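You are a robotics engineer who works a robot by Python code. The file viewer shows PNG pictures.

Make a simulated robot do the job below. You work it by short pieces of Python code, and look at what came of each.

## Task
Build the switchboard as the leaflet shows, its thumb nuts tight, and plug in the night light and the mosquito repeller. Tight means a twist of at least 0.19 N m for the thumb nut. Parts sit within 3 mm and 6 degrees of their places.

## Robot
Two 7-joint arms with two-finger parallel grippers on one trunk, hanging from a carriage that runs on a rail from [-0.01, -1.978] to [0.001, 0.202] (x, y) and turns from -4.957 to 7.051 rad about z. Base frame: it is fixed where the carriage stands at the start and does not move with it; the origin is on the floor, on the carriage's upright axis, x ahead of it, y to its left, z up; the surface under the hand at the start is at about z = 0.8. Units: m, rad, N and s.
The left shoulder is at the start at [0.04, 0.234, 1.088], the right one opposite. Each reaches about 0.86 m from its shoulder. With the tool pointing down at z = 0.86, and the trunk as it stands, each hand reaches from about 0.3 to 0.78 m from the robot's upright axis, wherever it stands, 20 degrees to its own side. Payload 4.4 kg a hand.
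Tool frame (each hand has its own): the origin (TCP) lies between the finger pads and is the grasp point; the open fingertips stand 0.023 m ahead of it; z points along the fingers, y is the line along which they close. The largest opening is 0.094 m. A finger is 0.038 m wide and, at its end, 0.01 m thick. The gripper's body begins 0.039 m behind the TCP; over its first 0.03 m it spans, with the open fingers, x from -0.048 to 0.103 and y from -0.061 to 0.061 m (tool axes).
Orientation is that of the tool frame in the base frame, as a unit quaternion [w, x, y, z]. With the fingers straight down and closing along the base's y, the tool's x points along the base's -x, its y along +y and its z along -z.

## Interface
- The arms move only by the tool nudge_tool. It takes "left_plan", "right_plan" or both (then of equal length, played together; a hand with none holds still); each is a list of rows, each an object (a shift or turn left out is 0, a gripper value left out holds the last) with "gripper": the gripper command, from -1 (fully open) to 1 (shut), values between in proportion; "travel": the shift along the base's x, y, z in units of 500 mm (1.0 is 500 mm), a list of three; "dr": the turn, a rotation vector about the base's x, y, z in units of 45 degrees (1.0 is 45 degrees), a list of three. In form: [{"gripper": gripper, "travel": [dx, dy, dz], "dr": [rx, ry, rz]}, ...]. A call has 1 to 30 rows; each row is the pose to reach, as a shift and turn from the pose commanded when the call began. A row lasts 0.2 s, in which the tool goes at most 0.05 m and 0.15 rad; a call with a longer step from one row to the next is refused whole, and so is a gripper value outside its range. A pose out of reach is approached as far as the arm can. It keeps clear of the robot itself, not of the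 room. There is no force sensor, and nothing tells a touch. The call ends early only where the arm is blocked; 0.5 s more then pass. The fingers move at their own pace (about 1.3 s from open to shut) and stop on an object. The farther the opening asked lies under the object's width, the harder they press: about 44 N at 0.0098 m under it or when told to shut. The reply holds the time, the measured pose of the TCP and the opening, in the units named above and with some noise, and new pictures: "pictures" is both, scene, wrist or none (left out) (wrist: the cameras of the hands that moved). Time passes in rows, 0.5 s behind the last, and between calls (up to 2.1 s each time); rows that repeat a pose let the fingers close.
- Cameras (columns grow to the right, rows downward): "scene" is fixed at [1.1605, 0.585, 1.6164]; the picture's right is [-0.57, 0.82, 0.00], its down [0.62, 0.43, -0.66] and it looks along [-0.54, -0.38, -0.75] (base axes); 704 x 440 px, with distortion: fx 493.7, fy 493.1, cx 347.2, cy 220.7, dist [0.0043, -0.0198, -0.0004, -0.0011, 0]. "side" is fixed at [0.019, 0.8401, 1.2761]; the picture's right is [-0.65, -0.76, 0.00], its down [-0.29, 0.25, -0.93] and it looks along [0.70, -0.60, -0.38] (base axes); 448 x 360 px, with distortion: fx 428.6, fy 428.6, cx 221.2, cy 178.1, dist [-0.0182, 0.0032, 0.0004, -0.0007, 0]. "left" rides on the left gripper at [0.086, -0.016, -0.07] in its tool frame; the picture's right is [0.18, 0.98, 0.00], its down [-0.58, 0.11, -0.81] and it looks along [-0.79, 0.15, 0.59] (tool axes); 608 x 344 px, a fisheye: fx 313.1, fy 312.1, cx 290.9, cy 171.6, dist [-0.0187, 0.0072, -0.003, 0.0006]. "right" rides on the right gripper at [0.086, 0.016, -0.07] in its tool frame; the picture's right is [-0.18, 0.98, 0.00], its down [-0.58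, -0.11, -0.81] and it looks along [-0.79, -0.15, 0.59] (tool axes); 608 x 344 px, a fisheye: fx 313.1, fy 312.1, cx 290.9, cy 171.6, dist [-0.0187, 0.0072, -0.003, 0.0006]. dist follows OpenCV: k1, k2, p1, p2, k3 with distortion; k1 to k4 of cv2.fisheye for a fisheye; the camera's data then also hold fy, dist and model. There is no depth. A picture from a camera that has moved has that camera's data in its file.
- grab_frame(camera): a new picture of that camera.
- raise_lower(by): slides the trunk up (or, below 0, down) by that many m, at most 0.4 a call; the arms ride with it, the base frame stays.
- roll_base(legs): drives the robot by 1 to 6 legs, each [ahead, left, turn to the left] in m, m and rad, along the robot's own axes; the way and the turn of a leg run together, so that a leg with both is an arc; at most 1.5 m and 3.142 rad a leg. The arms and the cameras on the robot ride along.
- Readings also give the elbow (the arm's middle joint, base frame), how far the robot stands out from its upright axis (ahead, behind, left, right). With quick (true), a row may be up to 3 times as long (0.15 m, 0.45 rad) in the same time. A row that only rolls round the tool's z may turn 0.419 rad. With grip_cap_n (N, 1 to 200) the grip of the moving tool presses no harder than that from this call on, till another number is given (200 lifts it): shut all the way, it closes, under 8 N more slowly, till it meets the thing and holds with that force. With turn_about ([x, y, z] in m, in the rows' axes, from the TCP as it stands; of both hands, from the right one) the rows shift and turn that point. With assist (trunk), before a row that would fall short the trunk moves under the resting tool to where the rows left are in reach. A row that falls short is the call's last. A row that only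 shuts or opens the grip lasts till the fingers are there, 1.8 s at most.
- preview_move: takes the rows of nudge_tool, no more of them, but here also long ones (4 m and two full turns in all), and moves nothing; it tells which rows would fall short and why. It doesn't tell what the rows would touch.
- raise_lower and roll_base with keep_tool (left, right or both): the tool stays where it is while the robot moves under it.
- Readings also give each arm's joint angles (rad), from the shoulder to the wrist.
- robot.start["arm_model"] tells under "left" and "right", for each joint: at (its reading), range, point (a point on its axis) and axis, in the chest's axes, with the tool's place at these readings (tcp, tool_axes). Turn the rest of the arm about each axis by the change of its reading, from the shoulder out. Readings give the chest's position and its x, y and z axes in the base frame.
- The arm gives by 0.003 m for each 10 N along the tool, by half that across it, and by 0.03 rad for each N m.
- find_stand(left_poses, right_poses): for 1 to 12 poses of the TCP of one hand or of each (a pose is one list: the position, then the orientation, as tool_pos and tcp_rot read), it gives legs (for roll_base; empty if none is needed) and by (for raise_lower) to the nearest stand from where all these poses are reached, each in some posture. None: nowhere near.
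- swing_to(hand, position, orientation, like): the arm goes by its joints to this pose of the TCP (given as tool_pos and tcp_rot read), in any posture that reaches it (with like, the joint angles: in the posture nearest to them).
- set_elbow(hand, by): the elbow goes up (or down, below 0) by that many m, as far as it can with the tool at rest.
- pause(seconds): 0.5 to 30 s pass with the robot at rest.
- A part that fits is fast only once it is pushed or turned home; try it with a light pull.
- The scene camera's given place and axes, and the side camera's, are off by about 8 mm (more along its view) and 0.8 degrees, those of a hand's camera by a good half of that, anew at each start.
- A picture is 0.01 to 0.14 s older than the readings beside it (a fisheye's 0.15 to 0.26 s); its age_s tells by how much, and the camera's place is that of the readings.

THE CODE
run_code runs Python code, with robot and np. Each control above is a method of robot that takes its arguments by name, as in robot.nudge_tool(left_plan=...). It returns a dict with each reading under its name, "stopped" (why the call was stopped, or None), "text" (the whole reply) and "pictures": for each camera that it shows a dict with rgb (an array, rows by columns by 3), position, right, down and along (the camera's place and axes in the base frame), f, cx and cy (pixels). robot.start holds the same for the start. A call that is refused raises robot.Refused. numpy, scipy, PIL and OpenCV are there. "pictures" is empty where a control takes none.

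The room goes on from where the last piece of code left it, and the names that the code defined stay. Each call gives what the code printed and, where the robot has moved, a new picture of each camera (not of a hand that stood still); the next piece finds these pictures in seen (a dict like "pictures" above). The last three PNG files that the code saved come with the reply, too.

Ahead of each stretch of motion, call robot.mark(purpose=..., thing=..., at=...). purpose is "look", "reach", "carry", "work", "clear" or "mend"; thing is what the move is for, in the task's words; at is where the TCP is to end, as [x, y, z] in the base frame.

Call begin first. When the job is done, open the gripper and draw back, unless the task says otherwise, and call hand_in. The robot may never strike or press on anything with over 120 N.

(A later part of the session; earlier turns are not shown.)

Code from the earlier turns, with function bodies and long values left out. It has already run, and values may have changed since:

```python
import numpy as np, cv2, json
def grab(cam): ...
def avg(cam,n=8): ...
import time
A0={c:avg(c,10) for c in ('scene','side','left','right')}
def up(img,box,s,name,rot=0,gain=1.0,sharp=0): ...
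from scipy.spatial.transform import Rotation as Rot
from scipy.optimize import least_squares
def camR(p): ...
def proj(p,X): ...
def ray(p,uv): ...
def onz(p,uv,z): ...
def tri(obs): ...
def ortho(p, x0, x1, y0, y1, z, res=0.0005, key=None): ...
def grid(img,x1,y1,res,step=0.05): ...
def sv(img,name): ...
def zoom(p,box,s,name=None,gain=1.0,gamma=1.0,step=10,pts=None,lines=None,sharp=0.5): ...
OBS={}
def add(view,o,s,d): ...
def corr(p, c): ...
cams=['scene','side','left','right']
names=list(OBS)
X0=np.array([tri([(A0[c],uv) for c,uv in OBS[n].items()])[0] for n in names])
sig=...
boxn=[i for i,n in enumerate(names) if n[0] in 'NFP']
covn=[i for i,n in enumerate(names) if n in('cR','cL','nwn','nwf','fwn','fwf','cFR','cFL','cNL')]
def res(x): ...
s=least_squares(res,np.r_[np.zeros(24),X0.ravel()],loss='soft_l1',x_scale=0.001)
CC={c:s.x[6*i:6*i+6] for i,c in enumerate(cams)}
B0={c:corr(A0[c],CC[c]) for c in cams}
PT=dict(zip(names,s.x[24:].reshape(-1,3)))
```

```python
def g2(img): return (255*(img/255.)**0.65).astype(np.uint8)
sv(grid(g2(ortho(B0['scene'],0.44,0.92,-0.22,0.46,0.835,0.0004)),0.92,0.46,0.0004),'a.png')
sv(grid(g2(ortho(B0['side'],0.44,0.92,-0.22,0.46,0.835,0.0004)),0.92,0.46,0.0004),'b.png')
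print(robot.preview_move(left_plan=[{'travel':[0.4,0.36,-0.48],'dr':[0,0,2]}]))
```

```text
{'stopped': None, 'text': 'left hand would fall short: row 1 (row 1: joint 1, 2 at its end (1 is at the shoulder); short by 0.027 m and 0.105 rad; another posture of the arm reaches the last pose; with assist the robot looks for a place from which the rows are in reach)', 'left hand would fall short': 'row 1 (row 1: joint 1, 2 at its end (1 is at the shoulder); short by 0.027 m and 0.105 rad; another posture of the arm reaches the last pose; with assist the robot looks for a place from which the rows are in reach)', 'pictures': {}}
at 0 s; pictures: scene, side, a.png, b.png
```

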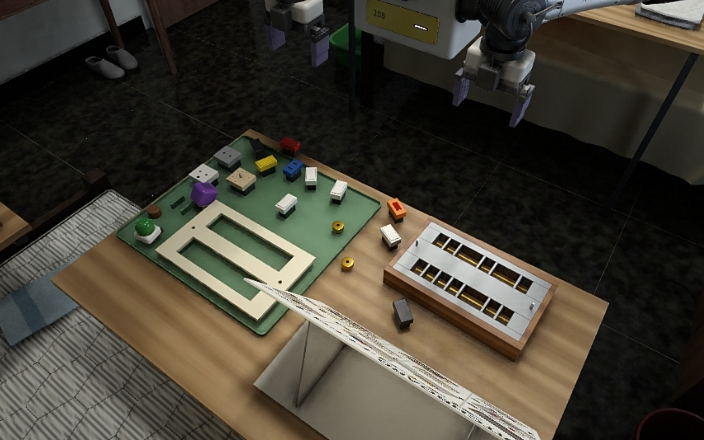

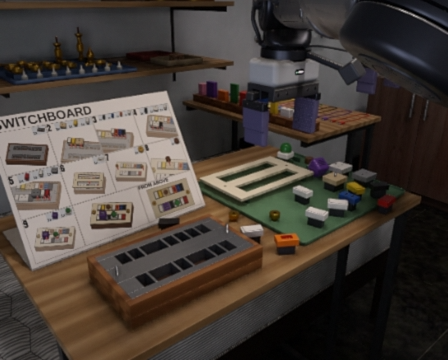

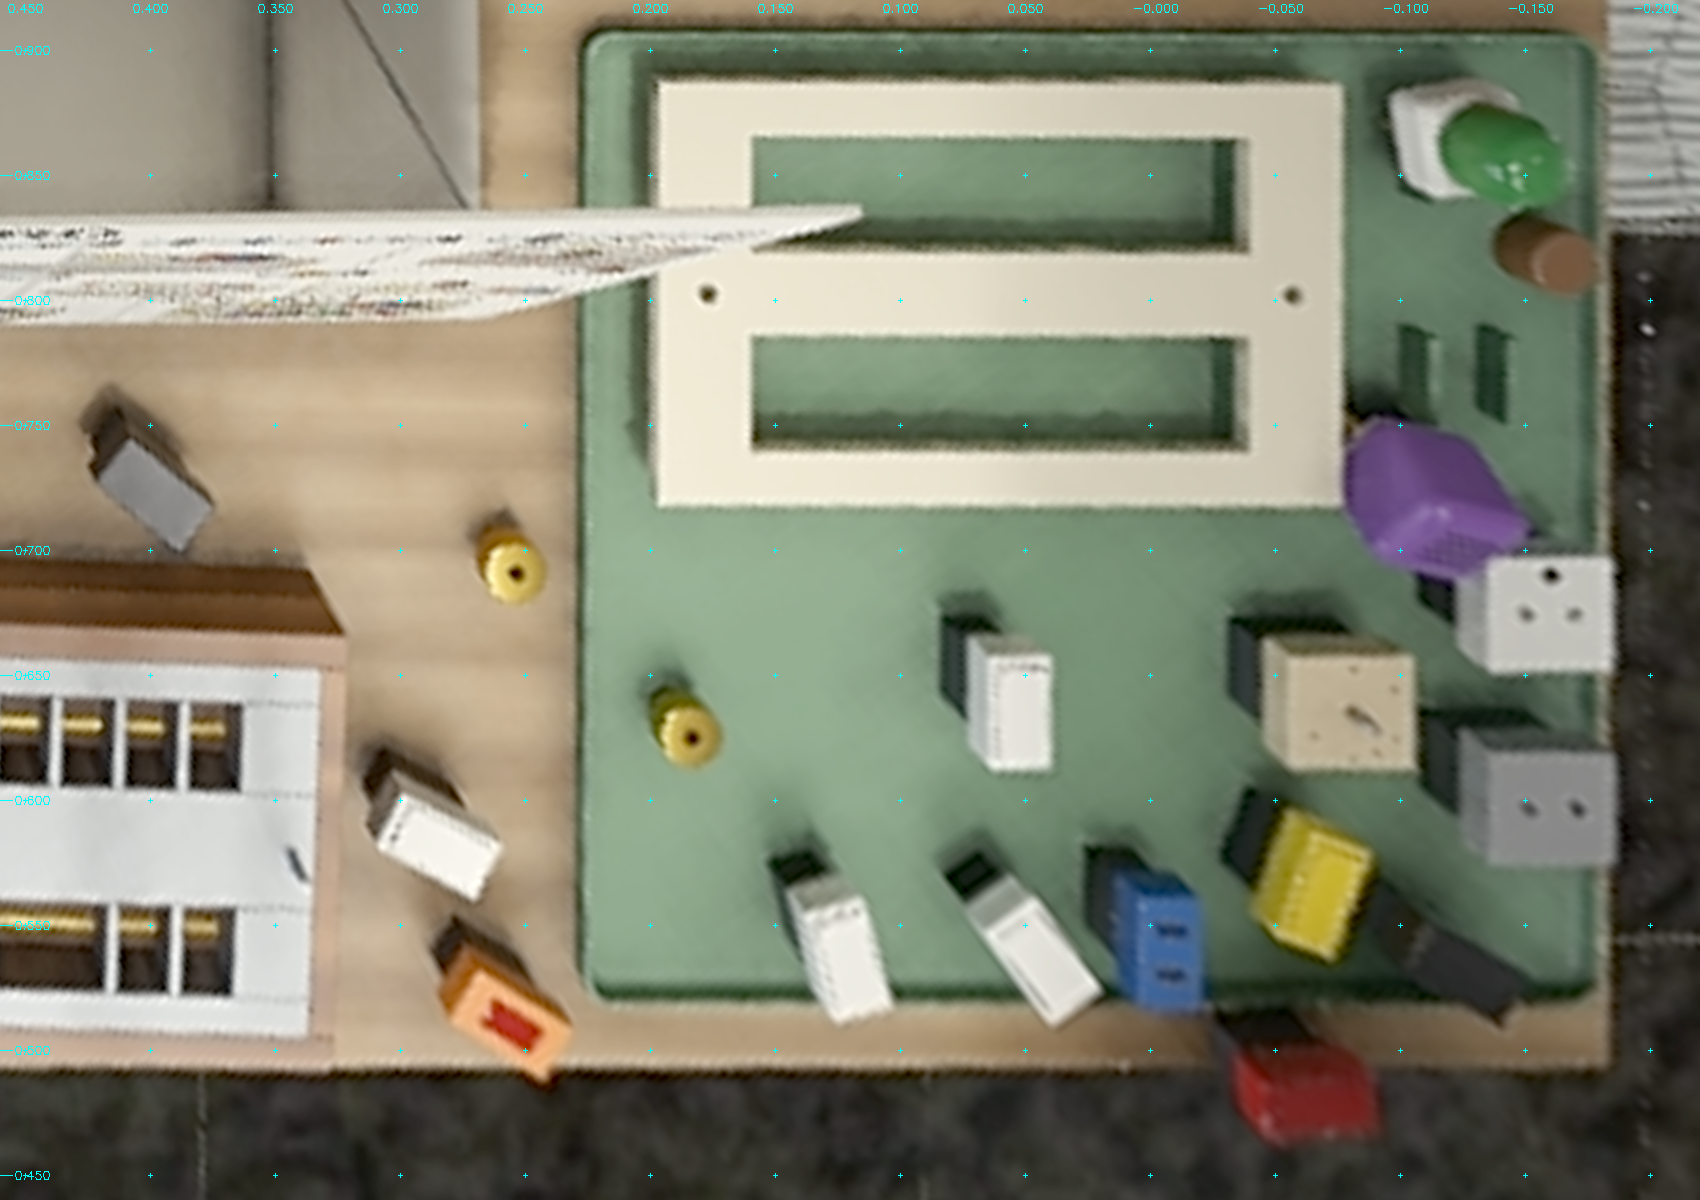

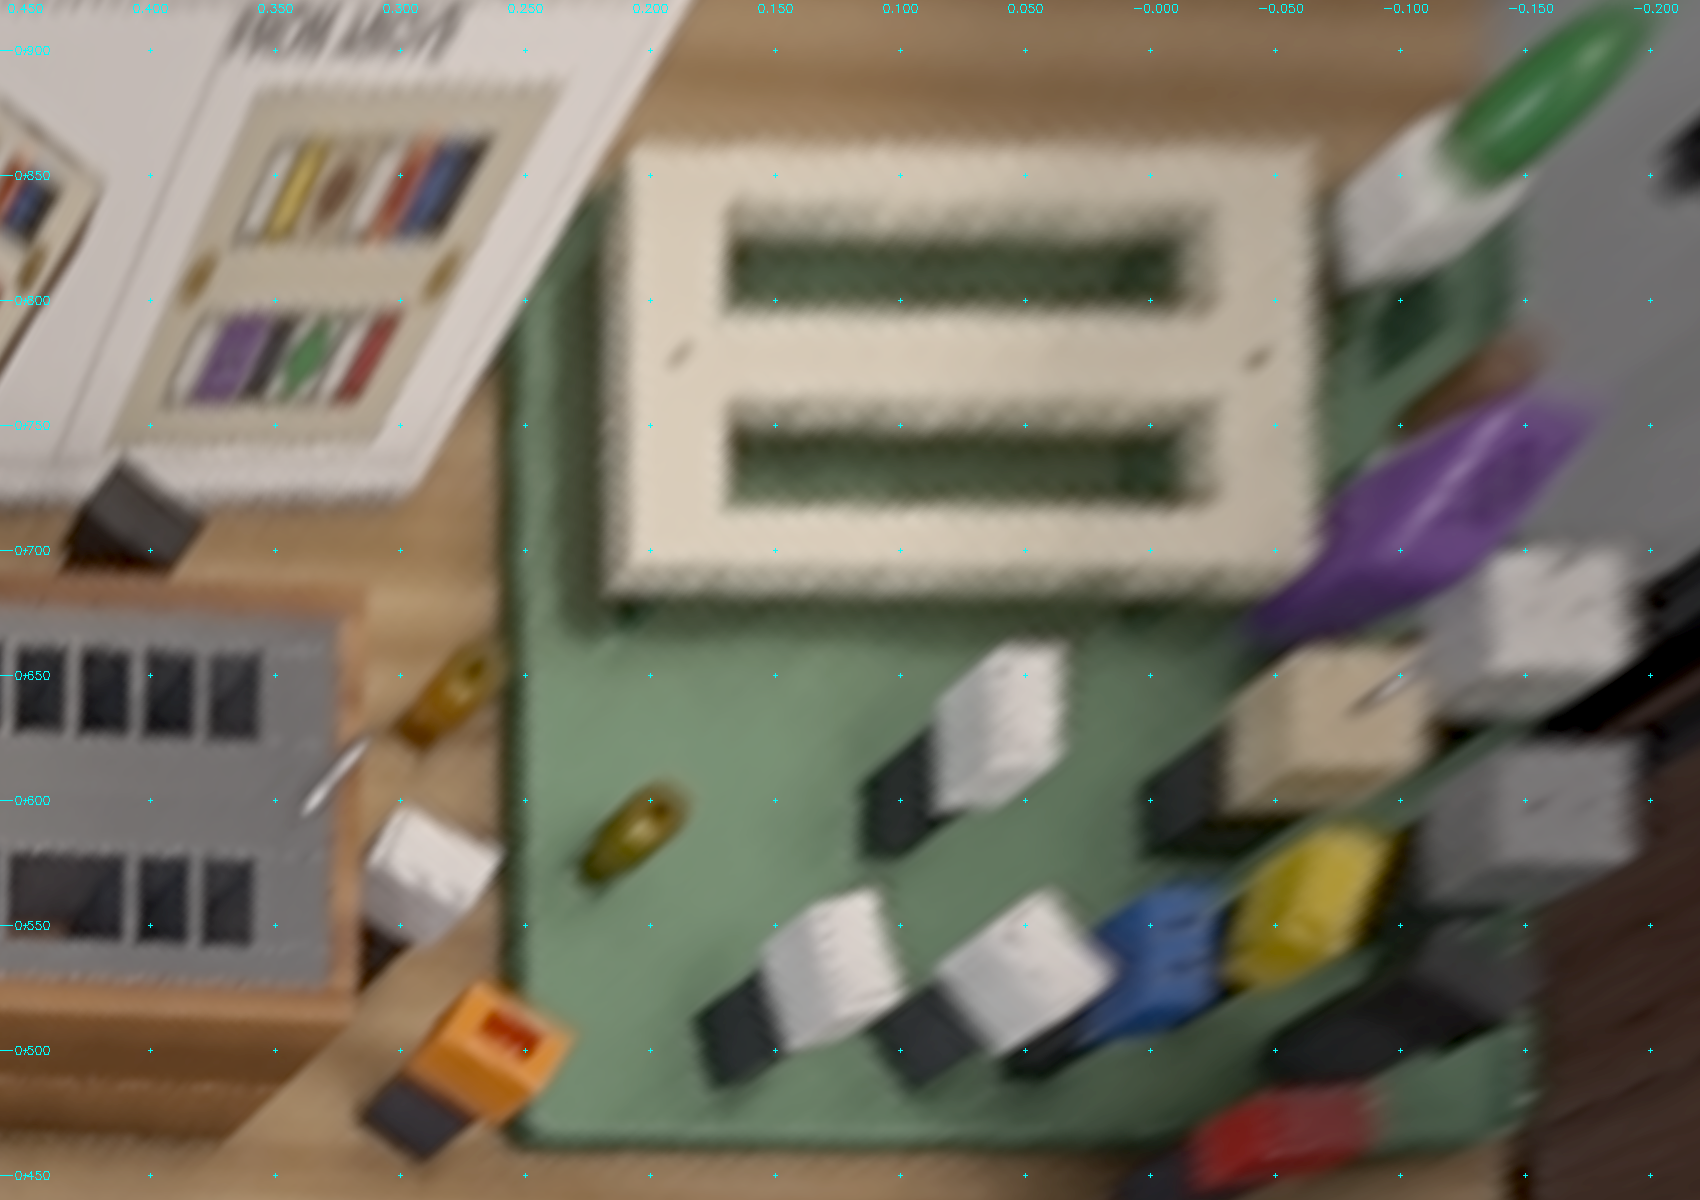

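```python
AM=robot.start['arm_model']
def fk(q,side='left',full=False):
    m=AM[side];R=np.eye(3);t=np.zeros(3);pts=[];axs=[]
    for i in range(7):
        a=np.array(m['axis'][i]);a=a/np.linalg.norm(a);p=np.array(m['point'][i])
        pts.append(R@p+t);axs.append(R@a)
        Ri=Rot.from_rotvec(a*(q[i]-m['at'][i])).as_matrix()
        t=R@(p-Ri@p)+t;R=R@Ri
    P=R@np.array(m['tcp'])+t;Rt=R@np.array(m['tool_axes']).T
    return (P,Rt,np.array(pts),np.array(axs)) if full else (P,Rt)
RD=np.diag([-1.,1,-1])
def Rz(a): return Rot.from_euler('z',a).as_matrix()
def Ryaw(deg): return Rz(np.radians(deg))@RD
LIM=np.array(AM['left']['range'])
def ik(P,R,q0,stand,side='left',iters=60,center=0.0):
    y0,h,zc=stand
    Pc=Rz(-h)@(np.array(P)-[0,y0,zc]);Rc=Rz(-h)@R;q=np.array(q0,float)
    for it in range(iters):
        p,r,pts,axs=fk(q,side,True)
        e=np.r_[Pc-p,0.3*Rot.from_matrix(Rc@r.T).as_rotvec()]
        J=np.r_[np.cross(axs,p-pts).T,0.3*axs.T]
        Ji=J.T@np.linalg.inv(J@J.T+1e-4*np.eye(6))
        u=(q-LIM.mean(1))/((LIM[:,1]-LIM[:,0])/2)
        dq=Ji@e
        if center and it<iters-10: dq+=(np.eye(7)-np.linalg.pinv(J)@J)@(-center*u**5)
        q=np.clip(q+dq*min(1,0.4/max(np.abs(dq).max(),1e-9)),LIM[:,0],LIM[:,1])
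    p,r,pts,axs=fk(q,side,True)
    el=Rz(h)@pts[3]+[0,y0,zc]
    return q,np.linalg.norm(Pc-p)+0.3*Rot.from_matrix(Rc@r.T).magnitude(),el
T={'farL':((0.634,0.545,0.87),88),'nearL':((0.553,0.547,0.87),88),'farR':((0.628,0.368,0.87),88),'nearR':((0.547,0.372,0.87),88),'black2':((0.72,0.40,0.845),135),'wtab':((0.58,0.285,0.845),150),
   'w1':((0.635,0.045,0.848),90),'dim':((0.635,-0.08,0.848),90),'wsock':((0.675,-0.16,0.848),90),'red':((0.48,-0.065,0.845),0),'cover':((0.797,0.05,0.84),90)}
qn=np.array([1.8,0.5,-1.3,1.3,-1.3,1.8,0.0])
print(fk([1.82,0.232,-1.34,1.517,-1.333,1.864,-1.792],'left'),fk([1.82,0.232,1.34,1.517,1.333,1.864,-1.792],'left'))
rng=np.random.default_rng(0)
for st in [(0,-0.5,1.088),(0.03,-0.7,1.088)]:
    print(st)
    for k,(P,yw) in T.items():
        sols=[]
        for i in range(10):
            q,e,el=ik(P,Ryaw(yw),rng.uniform(LIM[:,0]*0.7,LIM[:,1]*0.7),st,center=0.5,iters=50)
            if e<1e-3:
                mg=np.minimum(q-LIM[:,0],LIM[:,1]-q).min()
                if not any(np.abs(q-s[1]).max()<0.5 for s in sols): sols.append((mg,q,el))
        for mg,q,el in sorted(sols,key=lambda a:-a[0])[:3]: print('  ',k,round(mg,2),q.round(2),el.round(2))
        if not sols: print('  ',k,'none')
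```

```text
(array([ 0.4959, -0.0043,  0.0378]), array([[-1.    , -0.0009, -0.0008],
       [-0.0009,  1.    , -0.0005],
       [ 0.0008, -0.0005, -1.    ]])) (array([ 0.3462,  0.6499, -0.0003]), array([[ 0.9997,  0.0053,  0.0244],
       [ 0.008 , -0.9939, -0.1102],
       [ 0.0237,  0.1104, -0.9936]]))
(0, -0.5, 1.088)
   farL 0.74 [ 0.11  1.82 -0.72  1.24 -1.09  1.11 -1.66] [0.34 0.5  1.16]
   farL 0.58 [ 1.56  0.57  1.73  1.24 -1.61 -1.42  0.23] [0.52 0.24 1.08]
   farL 0.37 [-0.58  1.33  0.73  1.24 -1.81  1.64 -1.59] [0.31 0.52 1.02]
   nearL 0.64 [ 1.08  1.93 -1.47  1.55 -1.39  1.22 -1.51] [0.24 0.55 1.14]
   nearL 0.64 [ 1.01  1.93 -1.43  1.55  1.78 -1.19  1.63] [0.25 0.54 1.15]
   nearL 0.53 [ 0.22  2.04 -1.08  1.55 -0.92  0.85 -1.7 ] [0.3  0.5  1.23]
   farR 0.73 [-0.12  1.83 -0.33  1.67 -1.33  1.11 -1.09] [0.36 0.49 1.17]
   farR 0.51 [ 1.6   0.11  1.76  1.67 -1.58 -1.38  0.26] [0.51 0.07 1.09]
   farR 0.43 [-0.41  1.42  0.41  1.67  1.43 -1.57  2.08] [0.33 0.51 1.04]
   nearR 0.55 [ 0.69  1.86 -1.07  1.96  1.65 -1.16  2.18] [0.29 0.53 1.16]
   nearR 0.55 [ 1.01  1.82 -1.31  1.96 -1.55  1.27 -0.95] [0.28 0.54 1.13]
   nearR 0.47 [ 1.66  0.07  1.81  1.96 -1.57 -1.31  0.02] [0.5  0.06 1.12]
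   black2 0.65 [ 1.56  0.32  1.81  1.18  1.5   1.35 -1.78] [0.52 0.15 1.08]
   black2 0.6 [ 1.2   1.39 -1.36  1.18 -1.57  1.41 -0.5 ] [0.4  0.46 1.06]
   black2 0.56 [ 1.47  0.3   1.69  1.18 -1.51 -1.45  1.36] [0.52 0.15 1.05]
   wtab 0.58 [ 1.1   1.59 -1.34  1.93 -1.65  1.34  0.33] [0.35 0.5  1.08]
   wtab 0.58 [ 0.13  1.61 -0.4   1.93 -1.63  1.3   0.34] [0.35 0.5  1.1 ]
   wtab 0.29 [ 1.68 -0.11  1.92  1.93  1.58  1.22 -1.83] [ 0.47 -0.    1.12]
   w1 0.58 [ 1.45  0.99 -1.62  1.69 -1.65  1.43 -0.36] [0.49 0.33 1.06]
   w1 0.24 [ 1.24  0.98 -1.33  1.69  1.39 -1.56  2.76] [0.49 0.34 1.02]
   w1 0.11 [-1.04  2.45  0.47  1.69  2.01 -0.85  2.67] [0.49 0.26 1.22]
   dim 0.6 [ 1.5   0.68 -1.69  1.48 -1.61  1.41 -0.26] [0.52 0.22 1.06]
   dim 0.16 [ 1.25  0.66 -1.28  1.48  1.31 -1.64  2.84] [0.51 0.22 1.  ]
   wsock 0.59 [ 1.5   0.41 -1.68  1.06 -1.56  1.42 -0.42] [0.52 0.12 1.06]
   wsock 0.07 [ 1.   -0.3   0.42  1.06 -0.55 -1.94  1.86] [ 0.38 -0.05  0.92]
   red 0.48 [ 1.5   0.76 -1.72  2.03 -1.71  1.41 -1.36] [0.52 0.26 1.06]
   red 0.48 [ 1.44  0.77 -1.65  2.03  1.41 -1.46  1.77] [0.51 0.26 1.05]
   cover 0.58 [ 1.45  0.66 -1.6   0.8  -1.56  1.43 -0.93] [0.52 0.22 1.05]
   cover 0.48 [ 1.34  0.65 -1.32  0.8   1.37 -1.52  2.2 ] [0.52 0.22 1.02]
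   cover 0.33 [ 1.33 -0.07  1.3   0.8  -1.23 -1.58  1.37] [0.47 0.01 1.01]
(0.03, -0.7, 1.088)
   farL 0.65 [ 1.63  0.75  1.75  1.37 -1.66 -1.36  0.12] [0.55 0.23 1.1 ]
   farL 0.57 [ 0.81  1.99 -1.46  1.37 -1.12  1.07 -1.62] [0.34 0.51 1.18]
   farL 0.31 [-0.84  2.26 -1.22  1.37 -2.39 -0.88  0.38] [0.51 0.31 1.22]
   nearL 0.74 [ 1.75  0.75  1.75  1.65 -1.68 -1.26 -0.13] [0.55 0.23 1.13]
   nearL 0.38 [ 0.61  2.18 -1.55  1.65 -0.95  0.81 -1.69] [0.31 0.5  1.24]
   nearL 0.38 [ 1.    2.19 -1.63  1.65  1.89 -1.04  1.6 ] [0.27 0.54 1.19]
   farR 0.68 [ 1.65  0.29  1.78  1.8  -1.59 -1.33  0.16] [0.54 0.06 1.11]
   farR 0.58 [ 0.49  1.98 -1.07  1.8  -1.29  0.98 -1.07] [0.38 0.48 1.2 ]
   farR 0.34 [ 2.57  0.7   2.23  1.8   0.2   0.49 -2.16] [0.47 0.28 1.31]
   nearR 0.45 [ 1.71  0.28  1.81  2.06 -1.56 -1.26 -0.09] [0.53 0.06 1.13]
   nearR 0.45 [ 0.84  2.1  -1.38  2.06 -1.45  1.01 -0.94] [0.31 0.52 1.2 ]
   nearR 0.28 [ 0.02  2.28 -1.08  2.06 -0.96  0.48 -1.24] [0.38 0.41 1.31]
   black2 0.83 [ 0.38  1.74 -0.86  1.35 -1.29  1.15 -0.47] [0.43 0.47 1.13]
   black2 0.57 [ 1.81  0.54  2.    1.35  1.22  1.09 -1.85] [0.55 0.16 1.15]
   black2 0.43 [-0.57  1.31  0.65  1.35 -1.79  1.58 -0.45] [0.4  0.48 1.01]
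   wtab 0.46 [ 0.44  1.93 -1.    2.05 -1.5   0.96  0.39] [0.39 0.48 1.19]
   wtab 0.46 [ 1.68  0.07  1.9   2.05  1.63  1.23 -1.94] [ 0.5  -0.01  1.12]
   wtab 0.46 [ 1.63  0.05  1.86  2.05 -1.49 -1.29  1.21] [ 0.5  -0.02  1.1 ]
   w1 0.58 [ 1.38  1.23 -1.55  1.82 -1.67  1.43 -0.27] [0.52 0.35 1.06]
   w1 0.27 [-0.88  2.24  0.31  1.82 -1.25  0.85 -0.34] [0.52 0.27 1.22]
   w1 0.24 [-0.85  2.32  0.22  1.82  1.98 -0.77  2.76] [0.52 0.25 1.24]
   dim 0.58 [ 1.47  0.91 -1.64  1.62 -1.64  1.42 -0.16] [0.55 0.23 1.06]
   dim 0.08 [ 0.85  0.71 -0.65  1.62  1.02 -1.93  2.82] [0.51 0.21 0.91]
   wsock 0.2 [ 1.08  0.55 -0.87  1.24  1.03 -1.81  2.74] [0.53 0.12 0.95]
   wsock 0.04 [ 1.09 -0.37  0.88  1.24 -0.96 -1.85  1.64] [ 0.36 -0.11  0.94]
   red 0.39 [ 1.44  0.96 -1.67  2.13 -1.74  1.44 -1.26] [0.55 0.25 1.05]
   red 0.39 [ 1.39  0.96 -1.6   2.13  1.39 -1.48  1.88] [0.55 0.25 1.04]
   red 0.11 [-1.04  2.45  0.61  2.13  1.64 -0.86  1.91] [0.53 0.18 1.22]
   cover 0.59 [ 1.42  0.97 -1.57  1.06 -1.58  1.42 -0.78] [0.55 0.26 1.05]
   cover 0.47 [ 1.23  0.96 -1.22  1.06  1.37 -1.54  2.35] [0.54 0.26 1.02]
   cover 0.4 [ 1.54  0.    1.8   1.06  1.48  1.35 -1.93] [ 0.49 -0.03  1.07]
at 0 s; pictures: none, as the robot has not moved
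```

```python
from scipy.ndimage import map_coordinates, gaussian_filter
def pose(x,y,z,yaw,rx=0,ry=0):
    T=np.eye(4);T[:3,:3]=Rz(yaw)@Rot.from_rotvec([rx,ry,0]).as_matrix();T[:3,3]=[x,y,z];return T
def tf(T,X): return np.asarray(X,float)@T[:3,:3].T+T[:3,3]
def rect(x0,x1,y0,y1,z): 
    c=[(x0,y0,z),(x1,y0,z),(x1,y1,z),(x0,y1,z)];return [(c[i],c[(i+1)%4]) for i in range(4)]
def cub(x0,x1,y0,y1,z0,z1,top=True,bot=True):
    E=[]
    if top:E+=rect(x0,x1,y0,y1,z1)
    if bot:E+=rect(x0,x1,y0,y1,z0)
    return E+[((x,y,z0),(x,y,z1)) for x in(x0,x1) for y in(y0,y1)]
def hidden(C,X,solids,eps=0.0004):
    h=np.zeros(len(X),bool)
    for T,lo,hi in solids:
        Ti=np.linalg.inv(T);o=tf(Ti,C);x=tf(Ti,X);d=x-o;d[np.abs(d)<1e-9]=1e-9
        t1=(np.array(lo)+eps-o)/d;t2=(np.array(hi)-eps-o)/d
        a=np.minimum(t1,t2).max(1);b=np.maximum(t1,t2).min(1)
        h|=(a<b)&(a<1)&(b>0)
    return h
def prep(p):
    if 'g' not in p:
        p['g']=np.stack([gaussian_filter(p.get('rgbf',p['rgb']).astype(np.float32)[...,k],0.5) for k in range(3)],-1)
    return p['g']
def samples(p,E,solids,step=2.5,margin=1.5):
    E=np.asarray(E,float);idx=[];ts=[]
    for i,(a,b) in enumerate(E):
        u=proj(p,[a,b]);L=np.linalg.norm(u[0]-u[1])
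        if L<2*margin+0.5 or L>900: continue
        n=max(1,min(60,int((L-2*margin)/step)+1));m=margin/L
        t=np.linspace(m,1-m,n) if n>1 else np.array([0.5])
        idx+=[i]*n;ts+=list(t)
    if not idx: return np.zeros(0,int),np.zeros(0)
    idx=np.array(idx);ts=np.array(ts);X=E[idx,0]+(E[idx,1]-E[idx,0])*ts[:,None]
    uv=proj(p,X);H,W=p['rgb'].shape[:2]
    ok=(uv[:,0]>3)&(uv[:,0]<W-4)&(uv[:,1]>3)&(uv[:,1]<H-4)&~hidden(p['position'],X,solids)&((X-p['position'])@p['along']>0.01)
    if p.get('mask') is not None:
        ok&=~p['mask'][uv[:,1].clip(0,H-1).astype(int),uv[:,0].clip(0,W-1).astype(int)]
    return idx[ok],ts[ok]
def measure(p,E,idx,ts,rng=2.0,thr=3.0):
    E=np.asarray(E,float);d=E[idx,1]-E[idx,0];X=E[idx,0]+d*ts[:,None]
    uv=proj(p,X);t=proj(p,X+d*0.01)-uv;t/=np.linalg.norm(t,axis=1)[:,None]+1e-12;n=np.stack([-t[:,1],t[:,0]],1)
    s=np.arange(-rng-1,rng+1.01,0.25);g=prep(p);prof=0
    for o in(-1,0,1):
        q=uv[:,None]+n[:,None]*s[None,:,None]+t[:,None]*o
        prof=prof+np.stack([map_coordinates(g[...,k],[q[...,1],q[...,0]],order=1,mode='nearest') for k in range(3)],-1)/3
    G=np.linalg.norm(prof[:,4:]-prof[:,:-4],axis=2)/np.sqrt(3);sc=s[2:-2]
    pk=(G[:,1:-1]>=G[:,:-2])&(G[:,1:-1]>=G[:,2:])
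    score=np.where(pk,G[:,1:-1]*np.exp(-0.5*(sc[1:-1]/(0.8*rng))**2),0);k=score.argmax(1)+1;ar=np.arange(len(k))
    gm=G[ar,k];ok=(score.max(1)>0)&(gm>thr)
    w=np.clip(G-0.6*gm[:,None],0,None)*(np.abs(sc[None]-sc[k][:,None])<=1.0)
    off=(w*sc).sum(1)/(w.sum(1)+1e-9)
    return dict(idx=idx[ok],ts=ts[ok],uv=(uv+n*off[:,None])[ok],n=n[ok],w=np.clip(gm[ok]/15,0.3,1))
def eres(p,E,m):
    E=np.asarray(E,float);X=E[m['idx'],0]+(E[m['idx'],1]-E[m['idx'],0])*m['ts'][:,None]
    return ((proj(p,X)-m['uv'])*m['n']).sum(1)*m['w']
def efit(fun,x0,prior,rngs=(3,2,1.5),verbose=False,xs=1e-3,thr=3.0,step=2.5):
    # fun(x) -> list of (view, edges, solids)
    x=np.array(x0,float)
    for r in rngs:
        L=fun(x);M=[]
        for p,E,S in L:
            i,t=samples(p,E,S,step);M.append(measure(p,E,i,t,r,thr) if len(i) else None)
        def f(x):
            return np.concatenate([eres(p,E,m)/0.3 for (p,E,S),m in zip(fun(x),M) if m is not None and len(m['idx'])]+[prior(x)])
        n_e=sum(len(m['idx']) for m in M if m is not None)
        def rho(z):
            o=np.empty((3,len(z)));o[0]=np.log1p(z);o[1]=1/(1+z);o[2]=-o[1]**2
            o[0,n_e:]=z[n_e:];o[1,n_e:]=1;o[2,n_e:]=0;o[2]=0;return o
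        s=least_squares(f,x,loss=rho,x_scale=xs,diff_step=None,max_nfev=25);x=s.x
    try: sd=np.sqrt(np.diag(np.linalg.inv(s.jac.T@s.jac)))
    except Exception: sd=x*np.nan
    return x,dict(n=n_e,med=float(np.median(np.abs(s.fun[:n_e]))*0.3) if n_e else None,sd=sd,M=M)
def wire(p,E,S):
    E=np.asarray(E,float);out=[]
    for a,b in E:
        X=a+(b-a)*np.linspace(0,1,25)[:,None];v=~hidden(p['position'],X,S)&((X-p['position'])@p['along']>0.01);uv=proj(p,X)
        for i in range(24):
            if v[i] and v[i+1]: out.append(uv[i:i+2])
    return out
def tE(T,E): E=np.asarray(E,float);return tf(T,E.reshape(-1,3)).reshape(-1,2,3)
# box model: origin at the middle of its top; x away from the robot
FAR=[1,1,2,1,1,1,1];NEAR=[1,2,1,2,1,1]
BD=dict(pitch=0.025,gap=0.0035,sl=0.034,row=0.040,px=0.072,py=0.129,ox=0.085,oy=0.141,h=0.045)
def slots(D):
    out=[]
    for sx,ws in((1,FAR),(-1,NEAR)):
        y=4*D['pitch']
        for w in ws: out.append((sx*D['row'],y-w*D['pitch']/2,w));y-=w*D['pitch']
    return out
def boxE(D,only=None,outer=True):
    E=[]
    for i,(x,y,w) in enumerate(slots(D)):
        if only is not None and i not in only: continue
        hw=(w*D['pitch']-D['gap'])/2;E+=rect(x-D['sl']/2,x+D['sl']/2,y-hw,y+hw,0)
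    E+=rect(-D['px'],D['px'],-D['py'],D['py'],0)
    if outer: E+=cub(-D['ox'],D['ox'],-D['oy'],D['oy'],-D['h'],0,bot=False)
    return E
def boxS(T,D): return [(T,(-D['ox'],-D['oy'],-D['h']),(D['ox'],D['oy'],0))]
MD=dict(L=0.045,W=0.0245,hh=0.013,bl=0.033,bw=0.020,bh=0.020)
def modparts(D,w):
    e=(w-1)*0.025
    return [((-D['L']/2,-(D['W']+e)/2,-D['hh']),(D['L']/2,(D['W']+e)/2,0)),((-D['bl']/2,-(D['bw']+e)/2,-D['hh']-D['bh']),(D['bl']/2,(D['bw']+e)/2,-D['hh']))]
def modE(D,w):
    (a,b),(c,d)=modparts(D,w)
    return cub(a[0],b[0],a[1],b[1],a[2],b[2])+cub(c[0],d[0],c[1],d[1],c[2],d[2],top=False)
def modS(T,D,w): return [(T,lo,hi) for lo,hi in modparts(D,w)]
r_=np.radians
MOD={'w1':[0.635,0.0515,0.8355,0,1],'w2':[0.5365,0.1215,0.8355,r_(18),1],'w3':[0.5355,0.0435,0.8355,r_(38),1],'w4':[0.581,0.2845,0.8325,r_(62),1],
 'blue':[0.5395,-0.008,0.8355,0,1],'yellow':[0.5625,-0.0695,0.8355,r_(-24),1],'dim':[0.635,-0.0805,0.8355,0,2],'k1':[0.535,-0.127,0.8355,r_(57),1],'k2':[0.7205,0.3985,0.8325,r_(47),1],
 'orange':[0.510,0.2555,0.8325,r_(57),1],'red':[0.4775,-0.067,0.8325,r_(97),1],'gsock':[0.597,-0.160,0.8355,0,2],'wsock':[0.6745,-0.159,0.8355,0,2]}
BOX=[0.5906,0.467,0.8451,r_(-1.9)]
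def allS(skip=()):
    S=boxS(pose(*BOX),BD)
    for k,m in MOD.items():
        if k not in skip: S+=modS(pose(*m[:4]),MD,m[4])
    return S
def allE():
    return np.concatenate([tE(pose(*BOX),boxE(BD))]+[tE(pose(*m[:4]),modE(MD,m[4])) for m in MOD.values()])
def fmask(p):
    im=p['rgb'].astype(int);r,g,b=im[...,0],im[...,1],im[...,2]
    m=((b>g+8)&(b>r+2)&(r>g-6)&(r-g<25)).astype(np.uint8)
    m=cv2.morphologyEx(m,cv2.MORPH_CLOSE,np.ones((5,5)));m=cv2.morphologyEx(m,cv2.MORPH_OPEN,np.ones((7,7)))
    n,l,st,_=cv2.connectedComponentsWithStats(m);o=np.zeros_like(m)
    for i in range(1,n):
        if st[i,4]>1500:o[l==i]=1
    o[225:]=1
    return cv2.dilate(o,np.ones((7,7)))>0
for c in('left','right'): A0[c]['mask']=fmask(A0[c])
for c in cams: prep(A0[c])
B0={c:corr(A0[c],CC[c]) for c in cams}
for k in MOD:
    m=MOD[k];S0=allS((k,))
    fun=lambda x:[(B0[c],tE(pose(*x),modE(MD,m[4])),S0+modS(pose(*x),MD,m[4])) for c in cams]
    x,I=efit(fun,m[:4],lambda x:(x-np.array(m[:4]))/[.004,.004,.002,.1],rngs=(2,1.5))
    MOD[k]=list(x)+[m[4]];print(k,x[:3],np.degrees(x[3]).round(1),I['n'],round(I['med'],2))
zoom(B0['scene'],(180,125,420,260),7,'a.png',gamma=0.6,lines=wire(B0['scene'],allE(),allS()))
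zoom(B0['left'],(0,0,300,145),5.5,'b.png',gamma=0.6,lines=wire(B0['left'],allE(),allS()))
zoom(B0['side'],(220,150,410,265),8,'c.png',gamma=0.6,lines=wire(B0['side'],allE(),allS()))
```

```text
w1 [0.6358 0.0526 0.8354] -0.2 200 0.23
w2 [0.5371 0.1217 0.8363] 15.8 146 0.23
w3 [0.5367 0.0445 0.8366] 36.4 135 0.24
w4 [0.5798 0.2837 0.8322] 62.2 177 0.16
blue [ 0.5398 -0.0074  0.8362] 0.0 137 0.21
yellow [ 0.5628 -0.0685  0.836 ] -21.0 152 0.22
dim [ 0.6354 -0.08    0.8355] -0.2 253 0.23
k1 [ 0.5309 -0.1257  0.8354] 60.2 80 0.25
k2 [0.7204 0.3979 0.8316] 50.8 163 0.21
orange [0.508  0.2547 0.8323] 58.3 109 0.18
red [ 0.4751 -0.0708  0.8321] 95.7 68 0.15
gsock [ 0.5969 -0.16    0.8357] -0.4 180 0.14
wsock [ 0.6742 -0.1591  0.8355] 0.6 187 0.21
at 0 s; pictures: a.png, b.png, c.png
```

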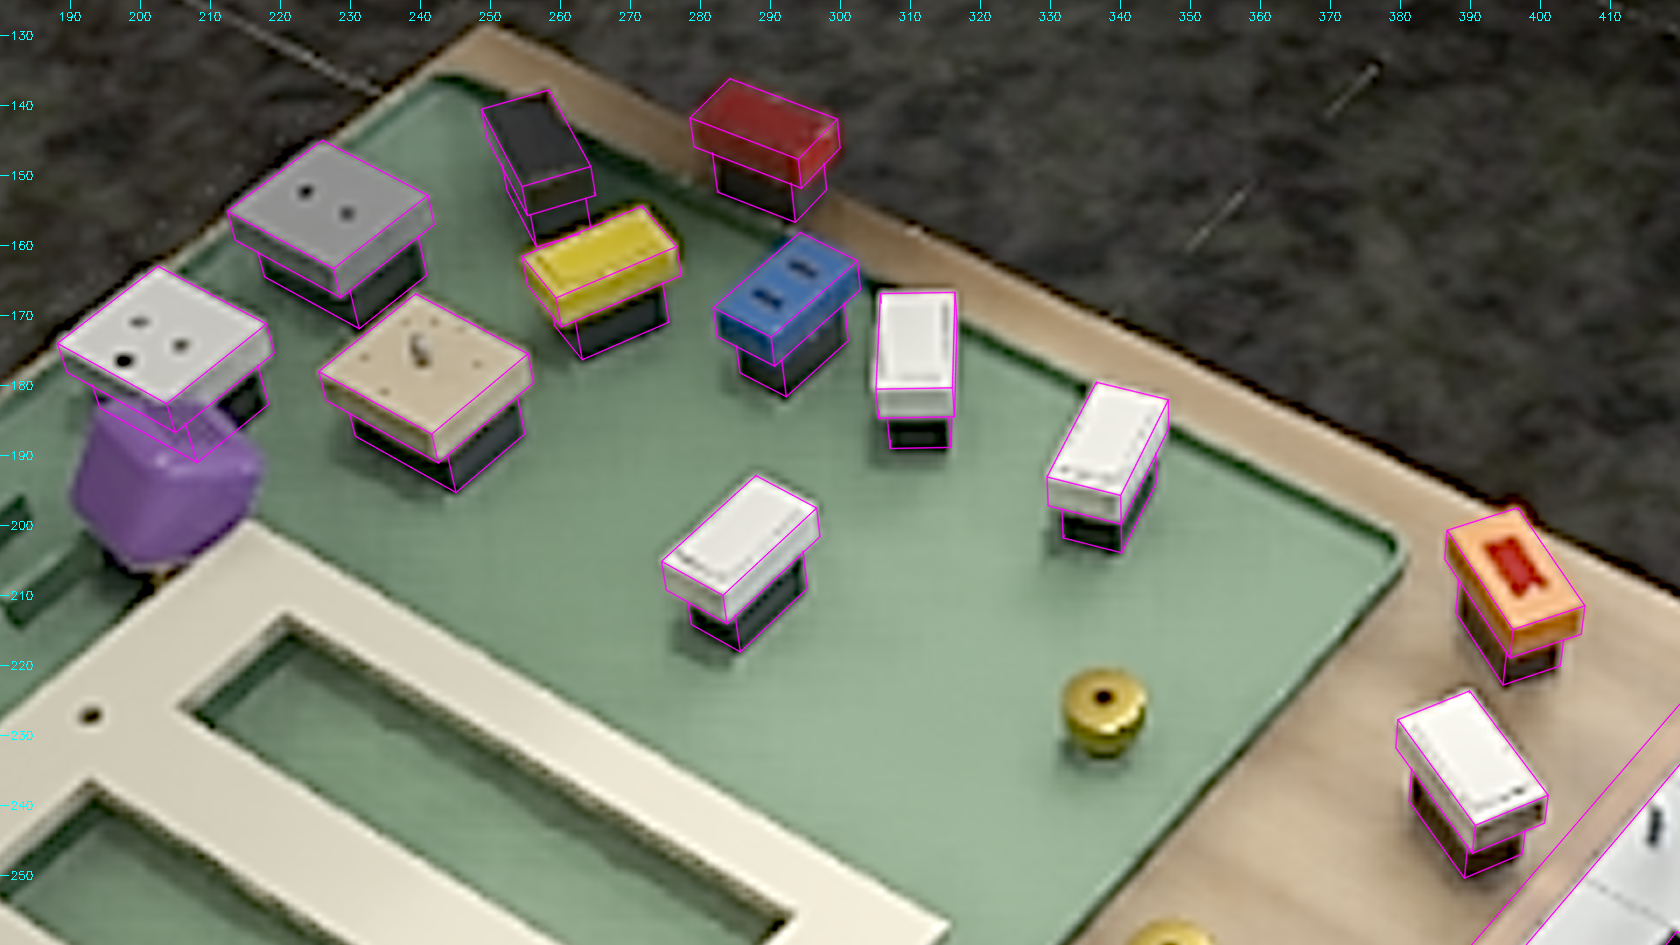

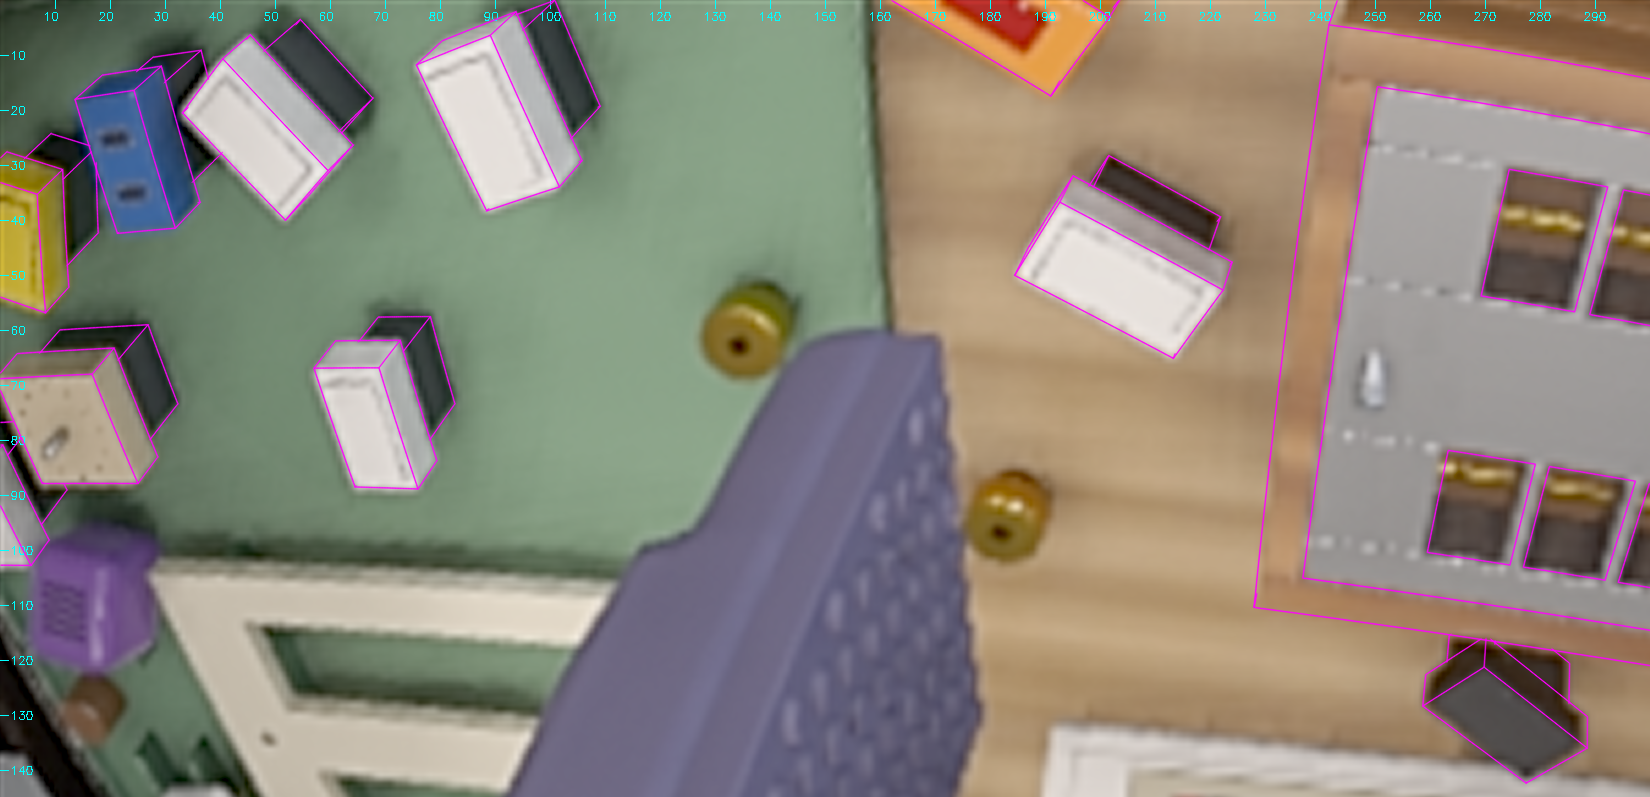

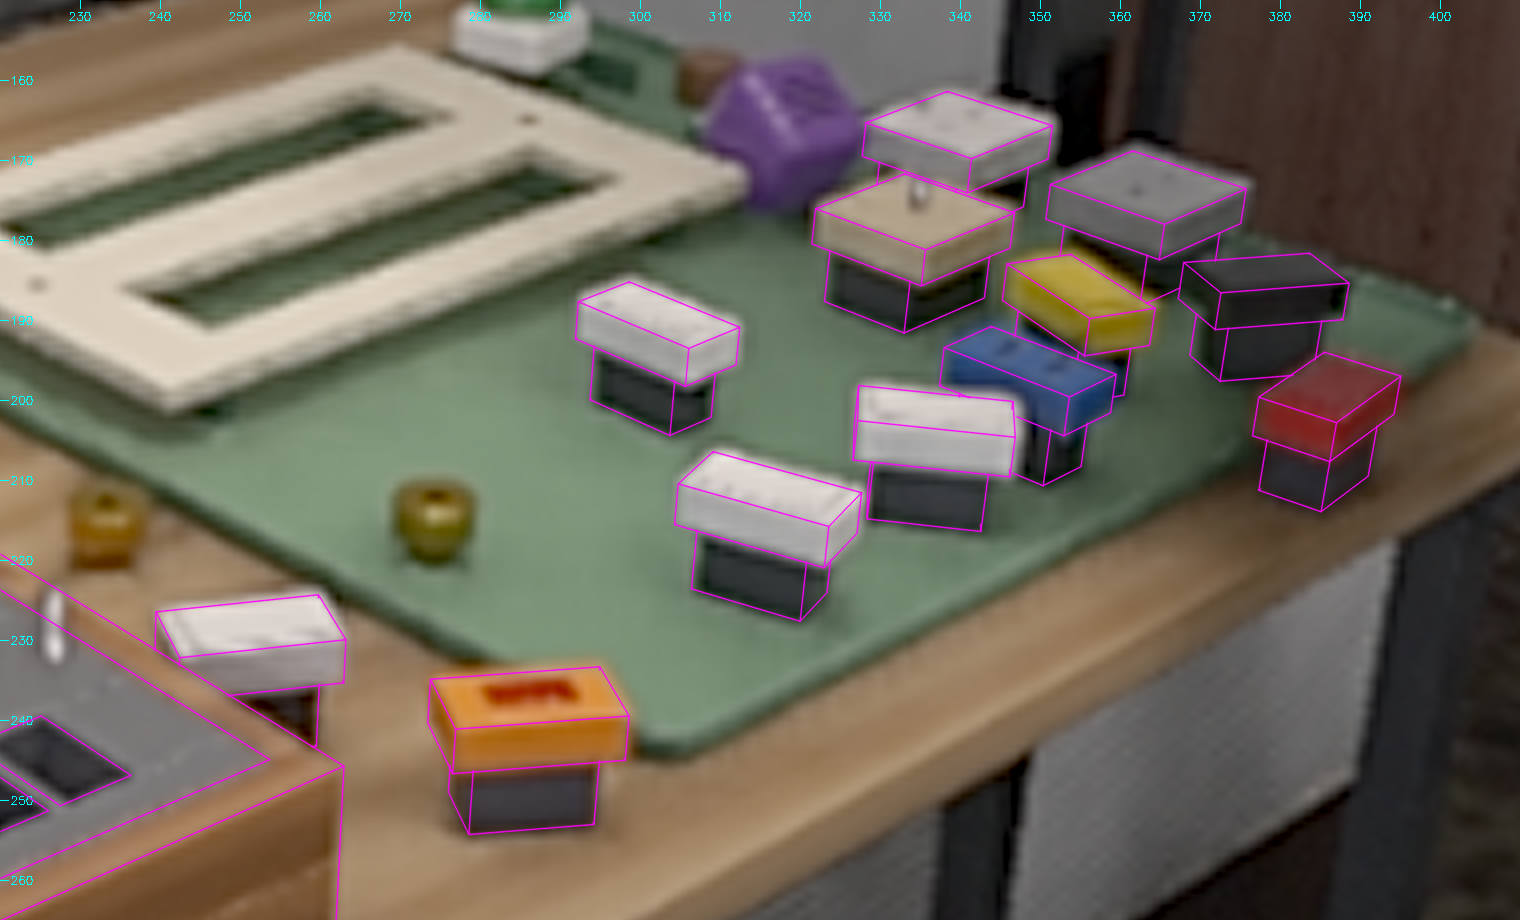

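```python
mk=list(MOD);bk=list(BD);dk=list(MD)
x0=np.r_[np.concatenate([CC[c] for c in cams]),BOX,[BD[k] for k in bk],[MD[k] for k in dk],np.concatenate([MOD[k][:4] for k in mk])]
def unpack(x):
    C={c:corr(A0[c],x[6*i:6*i+6]) for i,c in enumerate(cams)};b=x[24:28];D=dict(zip(bk,x[28:37]));M=dict(zip(dk,x[37:43]));P=x[43:].reshape(-1,4);return C,b,D,M,P
S_all=allS()
def fun(x):
    C,b,D,M,P=unpack(x)
    E=np.concatenate([tE(pose(*b),boxE(D))]+[tE(pose(*P[i]),modE(M,MOD[k][4])) for i,k in enumerate(mk)])
    return [(C[c],E,S_all) for c in cams]
sg=np.concatenate([sig[c] for c in cams])
tray=[i for i,k in enumerate(mk) if MOD[k][2]>0.834];tab=[i for i,k in enumerate(mk) if MOD[k][2]<=0.834]
def prior(x):
    P=x[43:].reshape(-1,4)
    return np.r_[x[:24]/sg,(x[24:]-x0[24:])/0.01,(P[tray,2]-P[tray,2].mean())/0.00005,(P[tab,2]-P[tab,2].mean())/0.00005]
t=time.time();x,I=efit(fun,x0,prior,rngs=(1.5,1.2));print(time.time()-t,I['n'],I['med'])
B0,b,BD,MD,P_=unpack(x);BOX=list(b);CC={c:x[6*i:6*i+6] for i,c in enumerate(cams)}
for i,k in enumerate(mk): MOD[k]=list(P_[i])+[MOD[k][4]];print(k,P_[i][:3],np.degrees(P_[i][3]).round(1))
print(CC);print(np.array(BOX),np.degrees(BOX[3]),{k:round(v*1000,2) for k,v in BD.items()},{k:round(v*1000,2) for k,v in MD.items()})
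print('leaflet top right',tri([(B0['side'],np.array([166.7,90.7])),(B0['scene'],np.array([243.5,278.3]))]))
print('bottom',onz(B0['side'],[[205,205],[32,270]],0.80), onz(B0['left'],[[191,132]],0.80))
st=(0,-0.5,1.0876)
q0=np.array(robot.start['left_joint angles'])
qt,e,el=ik([0.636,0.044,0.92],Ryaw(90),[1.45,0.99,-1.62,1.69,-1.65,1.43,-0.36],st);print(qt,e,el)
for s_ in np.linspace(0,1,11):
    p,R=fk(q0+(qt-q0)*s_);print(round(s_,1),Rz(-0.5)@p+[0,0,1.0876],Rz(-0.5)@R[:,2])
```

```text
9.14768671989441 4019 0.12733283465794687
w1 [0.6355 0.0528 0.8372] -0.1
w2 [0.5374 0.1214 0.8372] 15.5
w3 [0.5371 0.0442 0.8372] 36.3
w4 [0.58   0.283  0.8332] 62.2
blue [ 0.54   -0.0071  0.8372] -0.2
yellow [ 0.563  -0.0681  0.8372] -21.2
dim [ 0.6352 -0.0793  0.8372] -0.2
k1 [ 0.5306 -0.125   0.8372] 60.9
k2 [0.7199 0.3964 0.8332] 51.0
orange [0.5083 0.254  0.8332] 58.2
red [ 0.4754 -0.07    0.8332] 95.7
gsock [ 0.5969 -0.1596  0.8372] -0.3
wsock [ 0.6742 -0.1587  0.8372] 0.7
{'scene': array([ 0.0022,  0.0023,  0.0088, -0.004 , -0.0079, -0.0021]), 'side': array([ 0.0004, -0.0033,  0.0005, -0.0104, -0.0041, -0.0047]), 'left': array([-0.0015, -0.0021,  0.0025, -0.0105,  0.0003, -0.    ]), 'right': array([ 0.0012,  0.001 , -0.0021, -0.0024, -0.0092, -0.0019])}
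[ 0.591   0.4651  0.8456 -0.036 ] -2.062227750443049 {'pitch': np.float64(25.16), 'gap': np.float64(4.56), 'sl': np.float64(34.9), 'row': np.float64(40.19), 'px': np.float64(72.16), 'py': np.float64(128.29), 'ox': np.float64(85.45), 'oy': np.float64(138.72), 'h': np.float64(45.07)} {'L': np.float64(45.07), 'W': np.float64(24.72), 'hh': np.float64(12.83), 'bl': np.float64(33.56), 'bw': np.float64(18.95), 'bh': np.float64(22.27)}
leaflet top right (array([0.9286, 0.2522, 1.0624]), [array([-0.2,  0.2]), array([-0.2, -0.5])])
bottom [[0.7801 0.25   0.8   ]
 [0.7726 0.6744 0.8   ]] [[0.7796 0.2509 0.8   ]]
[ 1.5617  0.9964 -1.574   1.7058 -1.5773  1.5606 -0.3614] 2.6532070099081463e-16 [0.4916 0.3374 1.0855]
0.0 [0.5614 0.1185 1.1101] [ 0.0006 -0.0008 -1.    ]
0.1 [0.6461 0.1716 1.1206] [ 0.4353 -0.1274 -0.8912]
0.2 [0.707 0.222 1.14 ] [ 0.7532 -0.1963 -0.6279]
0.3 [0.7398 0.2489 1.1542] [ 0.904  -0.2888 -0.3154]
0.4 [0.7477 0.2393 1.1543] [ 0.8894 -0.4546 -0.0481]
0.5 [0.7335 0.1937 1.1363] [ 0.7245 -0.6819  0.1002]
0.6 [0.7    0.127  1.0988] [ 0.437  -0.8962  0.0772]
0.7 [0.6559 0.0627 1.0438] [ 0.0981 -0.986  -0.1345]
0.8 [0.619  0.0237 0.9804] [-0.1627 -0.8582 -0.4868]
0.9 [0.6101 0.0201 0.9295] [-0.208  -0.4989 -0.8413]
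1.0 [0.636 0.044 0.92 ] [ 0.  0. -1.]
at 0 s; pictures: none, as the robot has not moved
```

```python
LOG=[]
def show(r,side='left'):
    print('stopped:',r['stopped'],'| t',r.get('clock'),'| pos',r.get(side+'_tool_pos'),'rot',r.get(side+'_tcp_rot'),'w',r.get(side+'_width'),'\n  q',r.get(side+'_joint angles'),'el',r.get(side+'_elbow'),'chest',r.get('chest position'))
robot.mark(purpose='reach',thing='white switch',at=[0.636,0.044,0.85])
r=robot.roll_base(legs=[[0,0,-0.5]]);LOG.append(r);print(r['text'])
```

```text
clock: 1.9
left_tool_pos: [0.561, 0.1178, 1.1097]
left_tcp_rot: [0.0, 0.247, 0.969, 0.0]
left_width: 0.094
left_joint angles: [-0.45, 2.129, 0.658, 1.906, 2.084, -1.529, 0.627]
left_elbow: [0.3971, 0.4006, 1.2699]
right_tool_pos: [0.4378, -0.2337, 1.1262]
right_tcp_rot: [0.0, 0.247, 0.969, 0.001]
right_width: 0.0939
right_joint angles: [1.82, 0.232, -1.34, 1.517, -1.333, 1.864, -1.792]
right_elbow: [0.211, -0.4469, 1.1865]
trunk travel left (down, up): [-0.225, 0.545]
robot x, y, heading: [-0.0027, 0.0029, -0.501]
stands out: [0.544, 0.094, 0.626, 0.362]
chest position: [0.0002, 0.0016, 1.0876]
chest axes: [[0.8774, -0.4797, -0.0001], [0.4797, 0.8774, 0.0003], [-0.0001, -0.0003, 1.0]]
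at 2 s; pictures: scene, right, left, side
```

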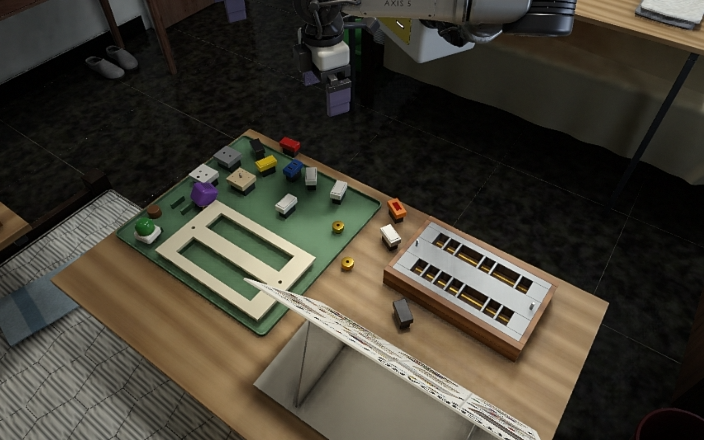

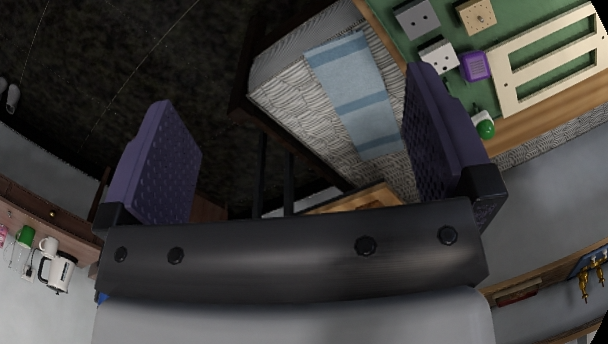

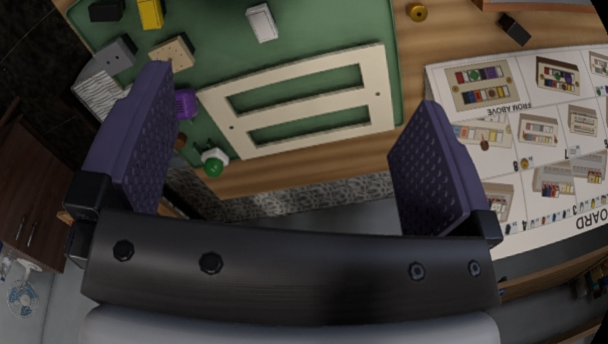

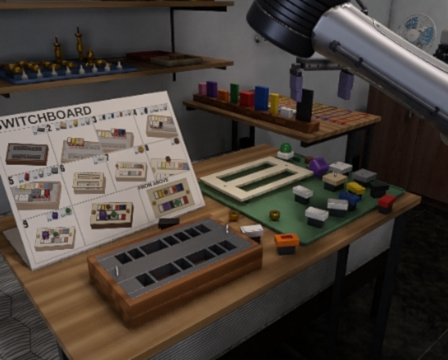

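```python
VIEWS=[]
def keep(cam,r,tag,n=4):
    p=avg(cam,n);p['cam']=cam;p['tag']=tag;p['r']={k:v for k,v in r.items() if k not in('pictures','text')}
    if cam in('left','right'): p['mask']=fmask(p)
    prep(p);VIEWS.append(p);return p
for c in('left','right'):
    A0[c]['cam']=c;A0[c]['tag']='start';A0[c]['r']={k:v for k,v in robot.start.items() if k not in('pictures','text','arm_model')};VIEWS.append(A0[c])
pl=keep('left',r,'turned',6);pr=keep('right',r,'turned',6)
def q2R(q): return Rot.from_quat([q[1],q[2],q[3],q[0]]).as_matrix()
def R2q(R): q=Rot.from_matrix(R).as_quat();return [q[3],q[0],q[1],q[2]]
def fkpose(r,side='left'):
    p,R=fk(r[side+'_joint angles'],side);A=np.array(r['chest axes']).T
    U,S,Vt=np.linalg.svd(A);A=U@Vt
    return A@p+r['chest position'],A@R
for p in VIEWS:
    s=p['cam'];rr=p['r'];Pt=np.array(rr[s+'_tool_pos']);Rt=q2R(rr[s+'_tcp_rot']);Pf,Rf=fkpose(rr,s)
    print(s,p['tag'],'cam in tool',Rt.T@(p['position']-Pt),' cam in fk',Rf.T@(p['position']-Pf),'along',Rf.T@p['along'],Rf.T@p['right'])
print(seen['left']['position'],r['pictures'].keys(),pl['position'])
up(pl['rgbf'],(420,40,608,265),6.5,'a.png',rot=180,gain=1.2,sharp=1)
zoom(pl,(140,20,420,190),6,'b.png',gamma=0.7)
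zoom(pr,(380,0,608,150),7,'c.png',gamma=0.7)
```

```text
left start cam in tool [ 0.0845 -0.0155 -0.0714]  cam in fk [ 0.0856 -0.0176 -0.0707] along [-0.7918  0.148   0.5927] [ 0.1834  0.983  -0.0004]
right start cam in tool [ 0.0874  0.0146 -0.0683]  cam in fk [ 0.0864  0.0136 -0.0697] along [-0.7927 -0.1476  0.5915] [-0.1829  0.9831  0.0001]
left turned cam in tool [ 0.0863 -0.0156 -0.0715]  cam in fk [ 0.0859 -0.0178 -0.0711] along [-0.7912  0.1485  0.5933] [ 0.1836  0.983  -0.0013]
right turned cam in tool [ 0.0853  0.0168 -0.0693]  cam in fk [ 0.0846  0.0157 -0.0702] along [-0.7944 -0.1463  0.5897] [-0.1816  0.9834 -0.0007]
[0.4777 0.1454 1.1812] dict_keys(['scene']) [0.4777 0.1454 1.1812]
at 2 s; pictures: a.png, b.png, c.png
```

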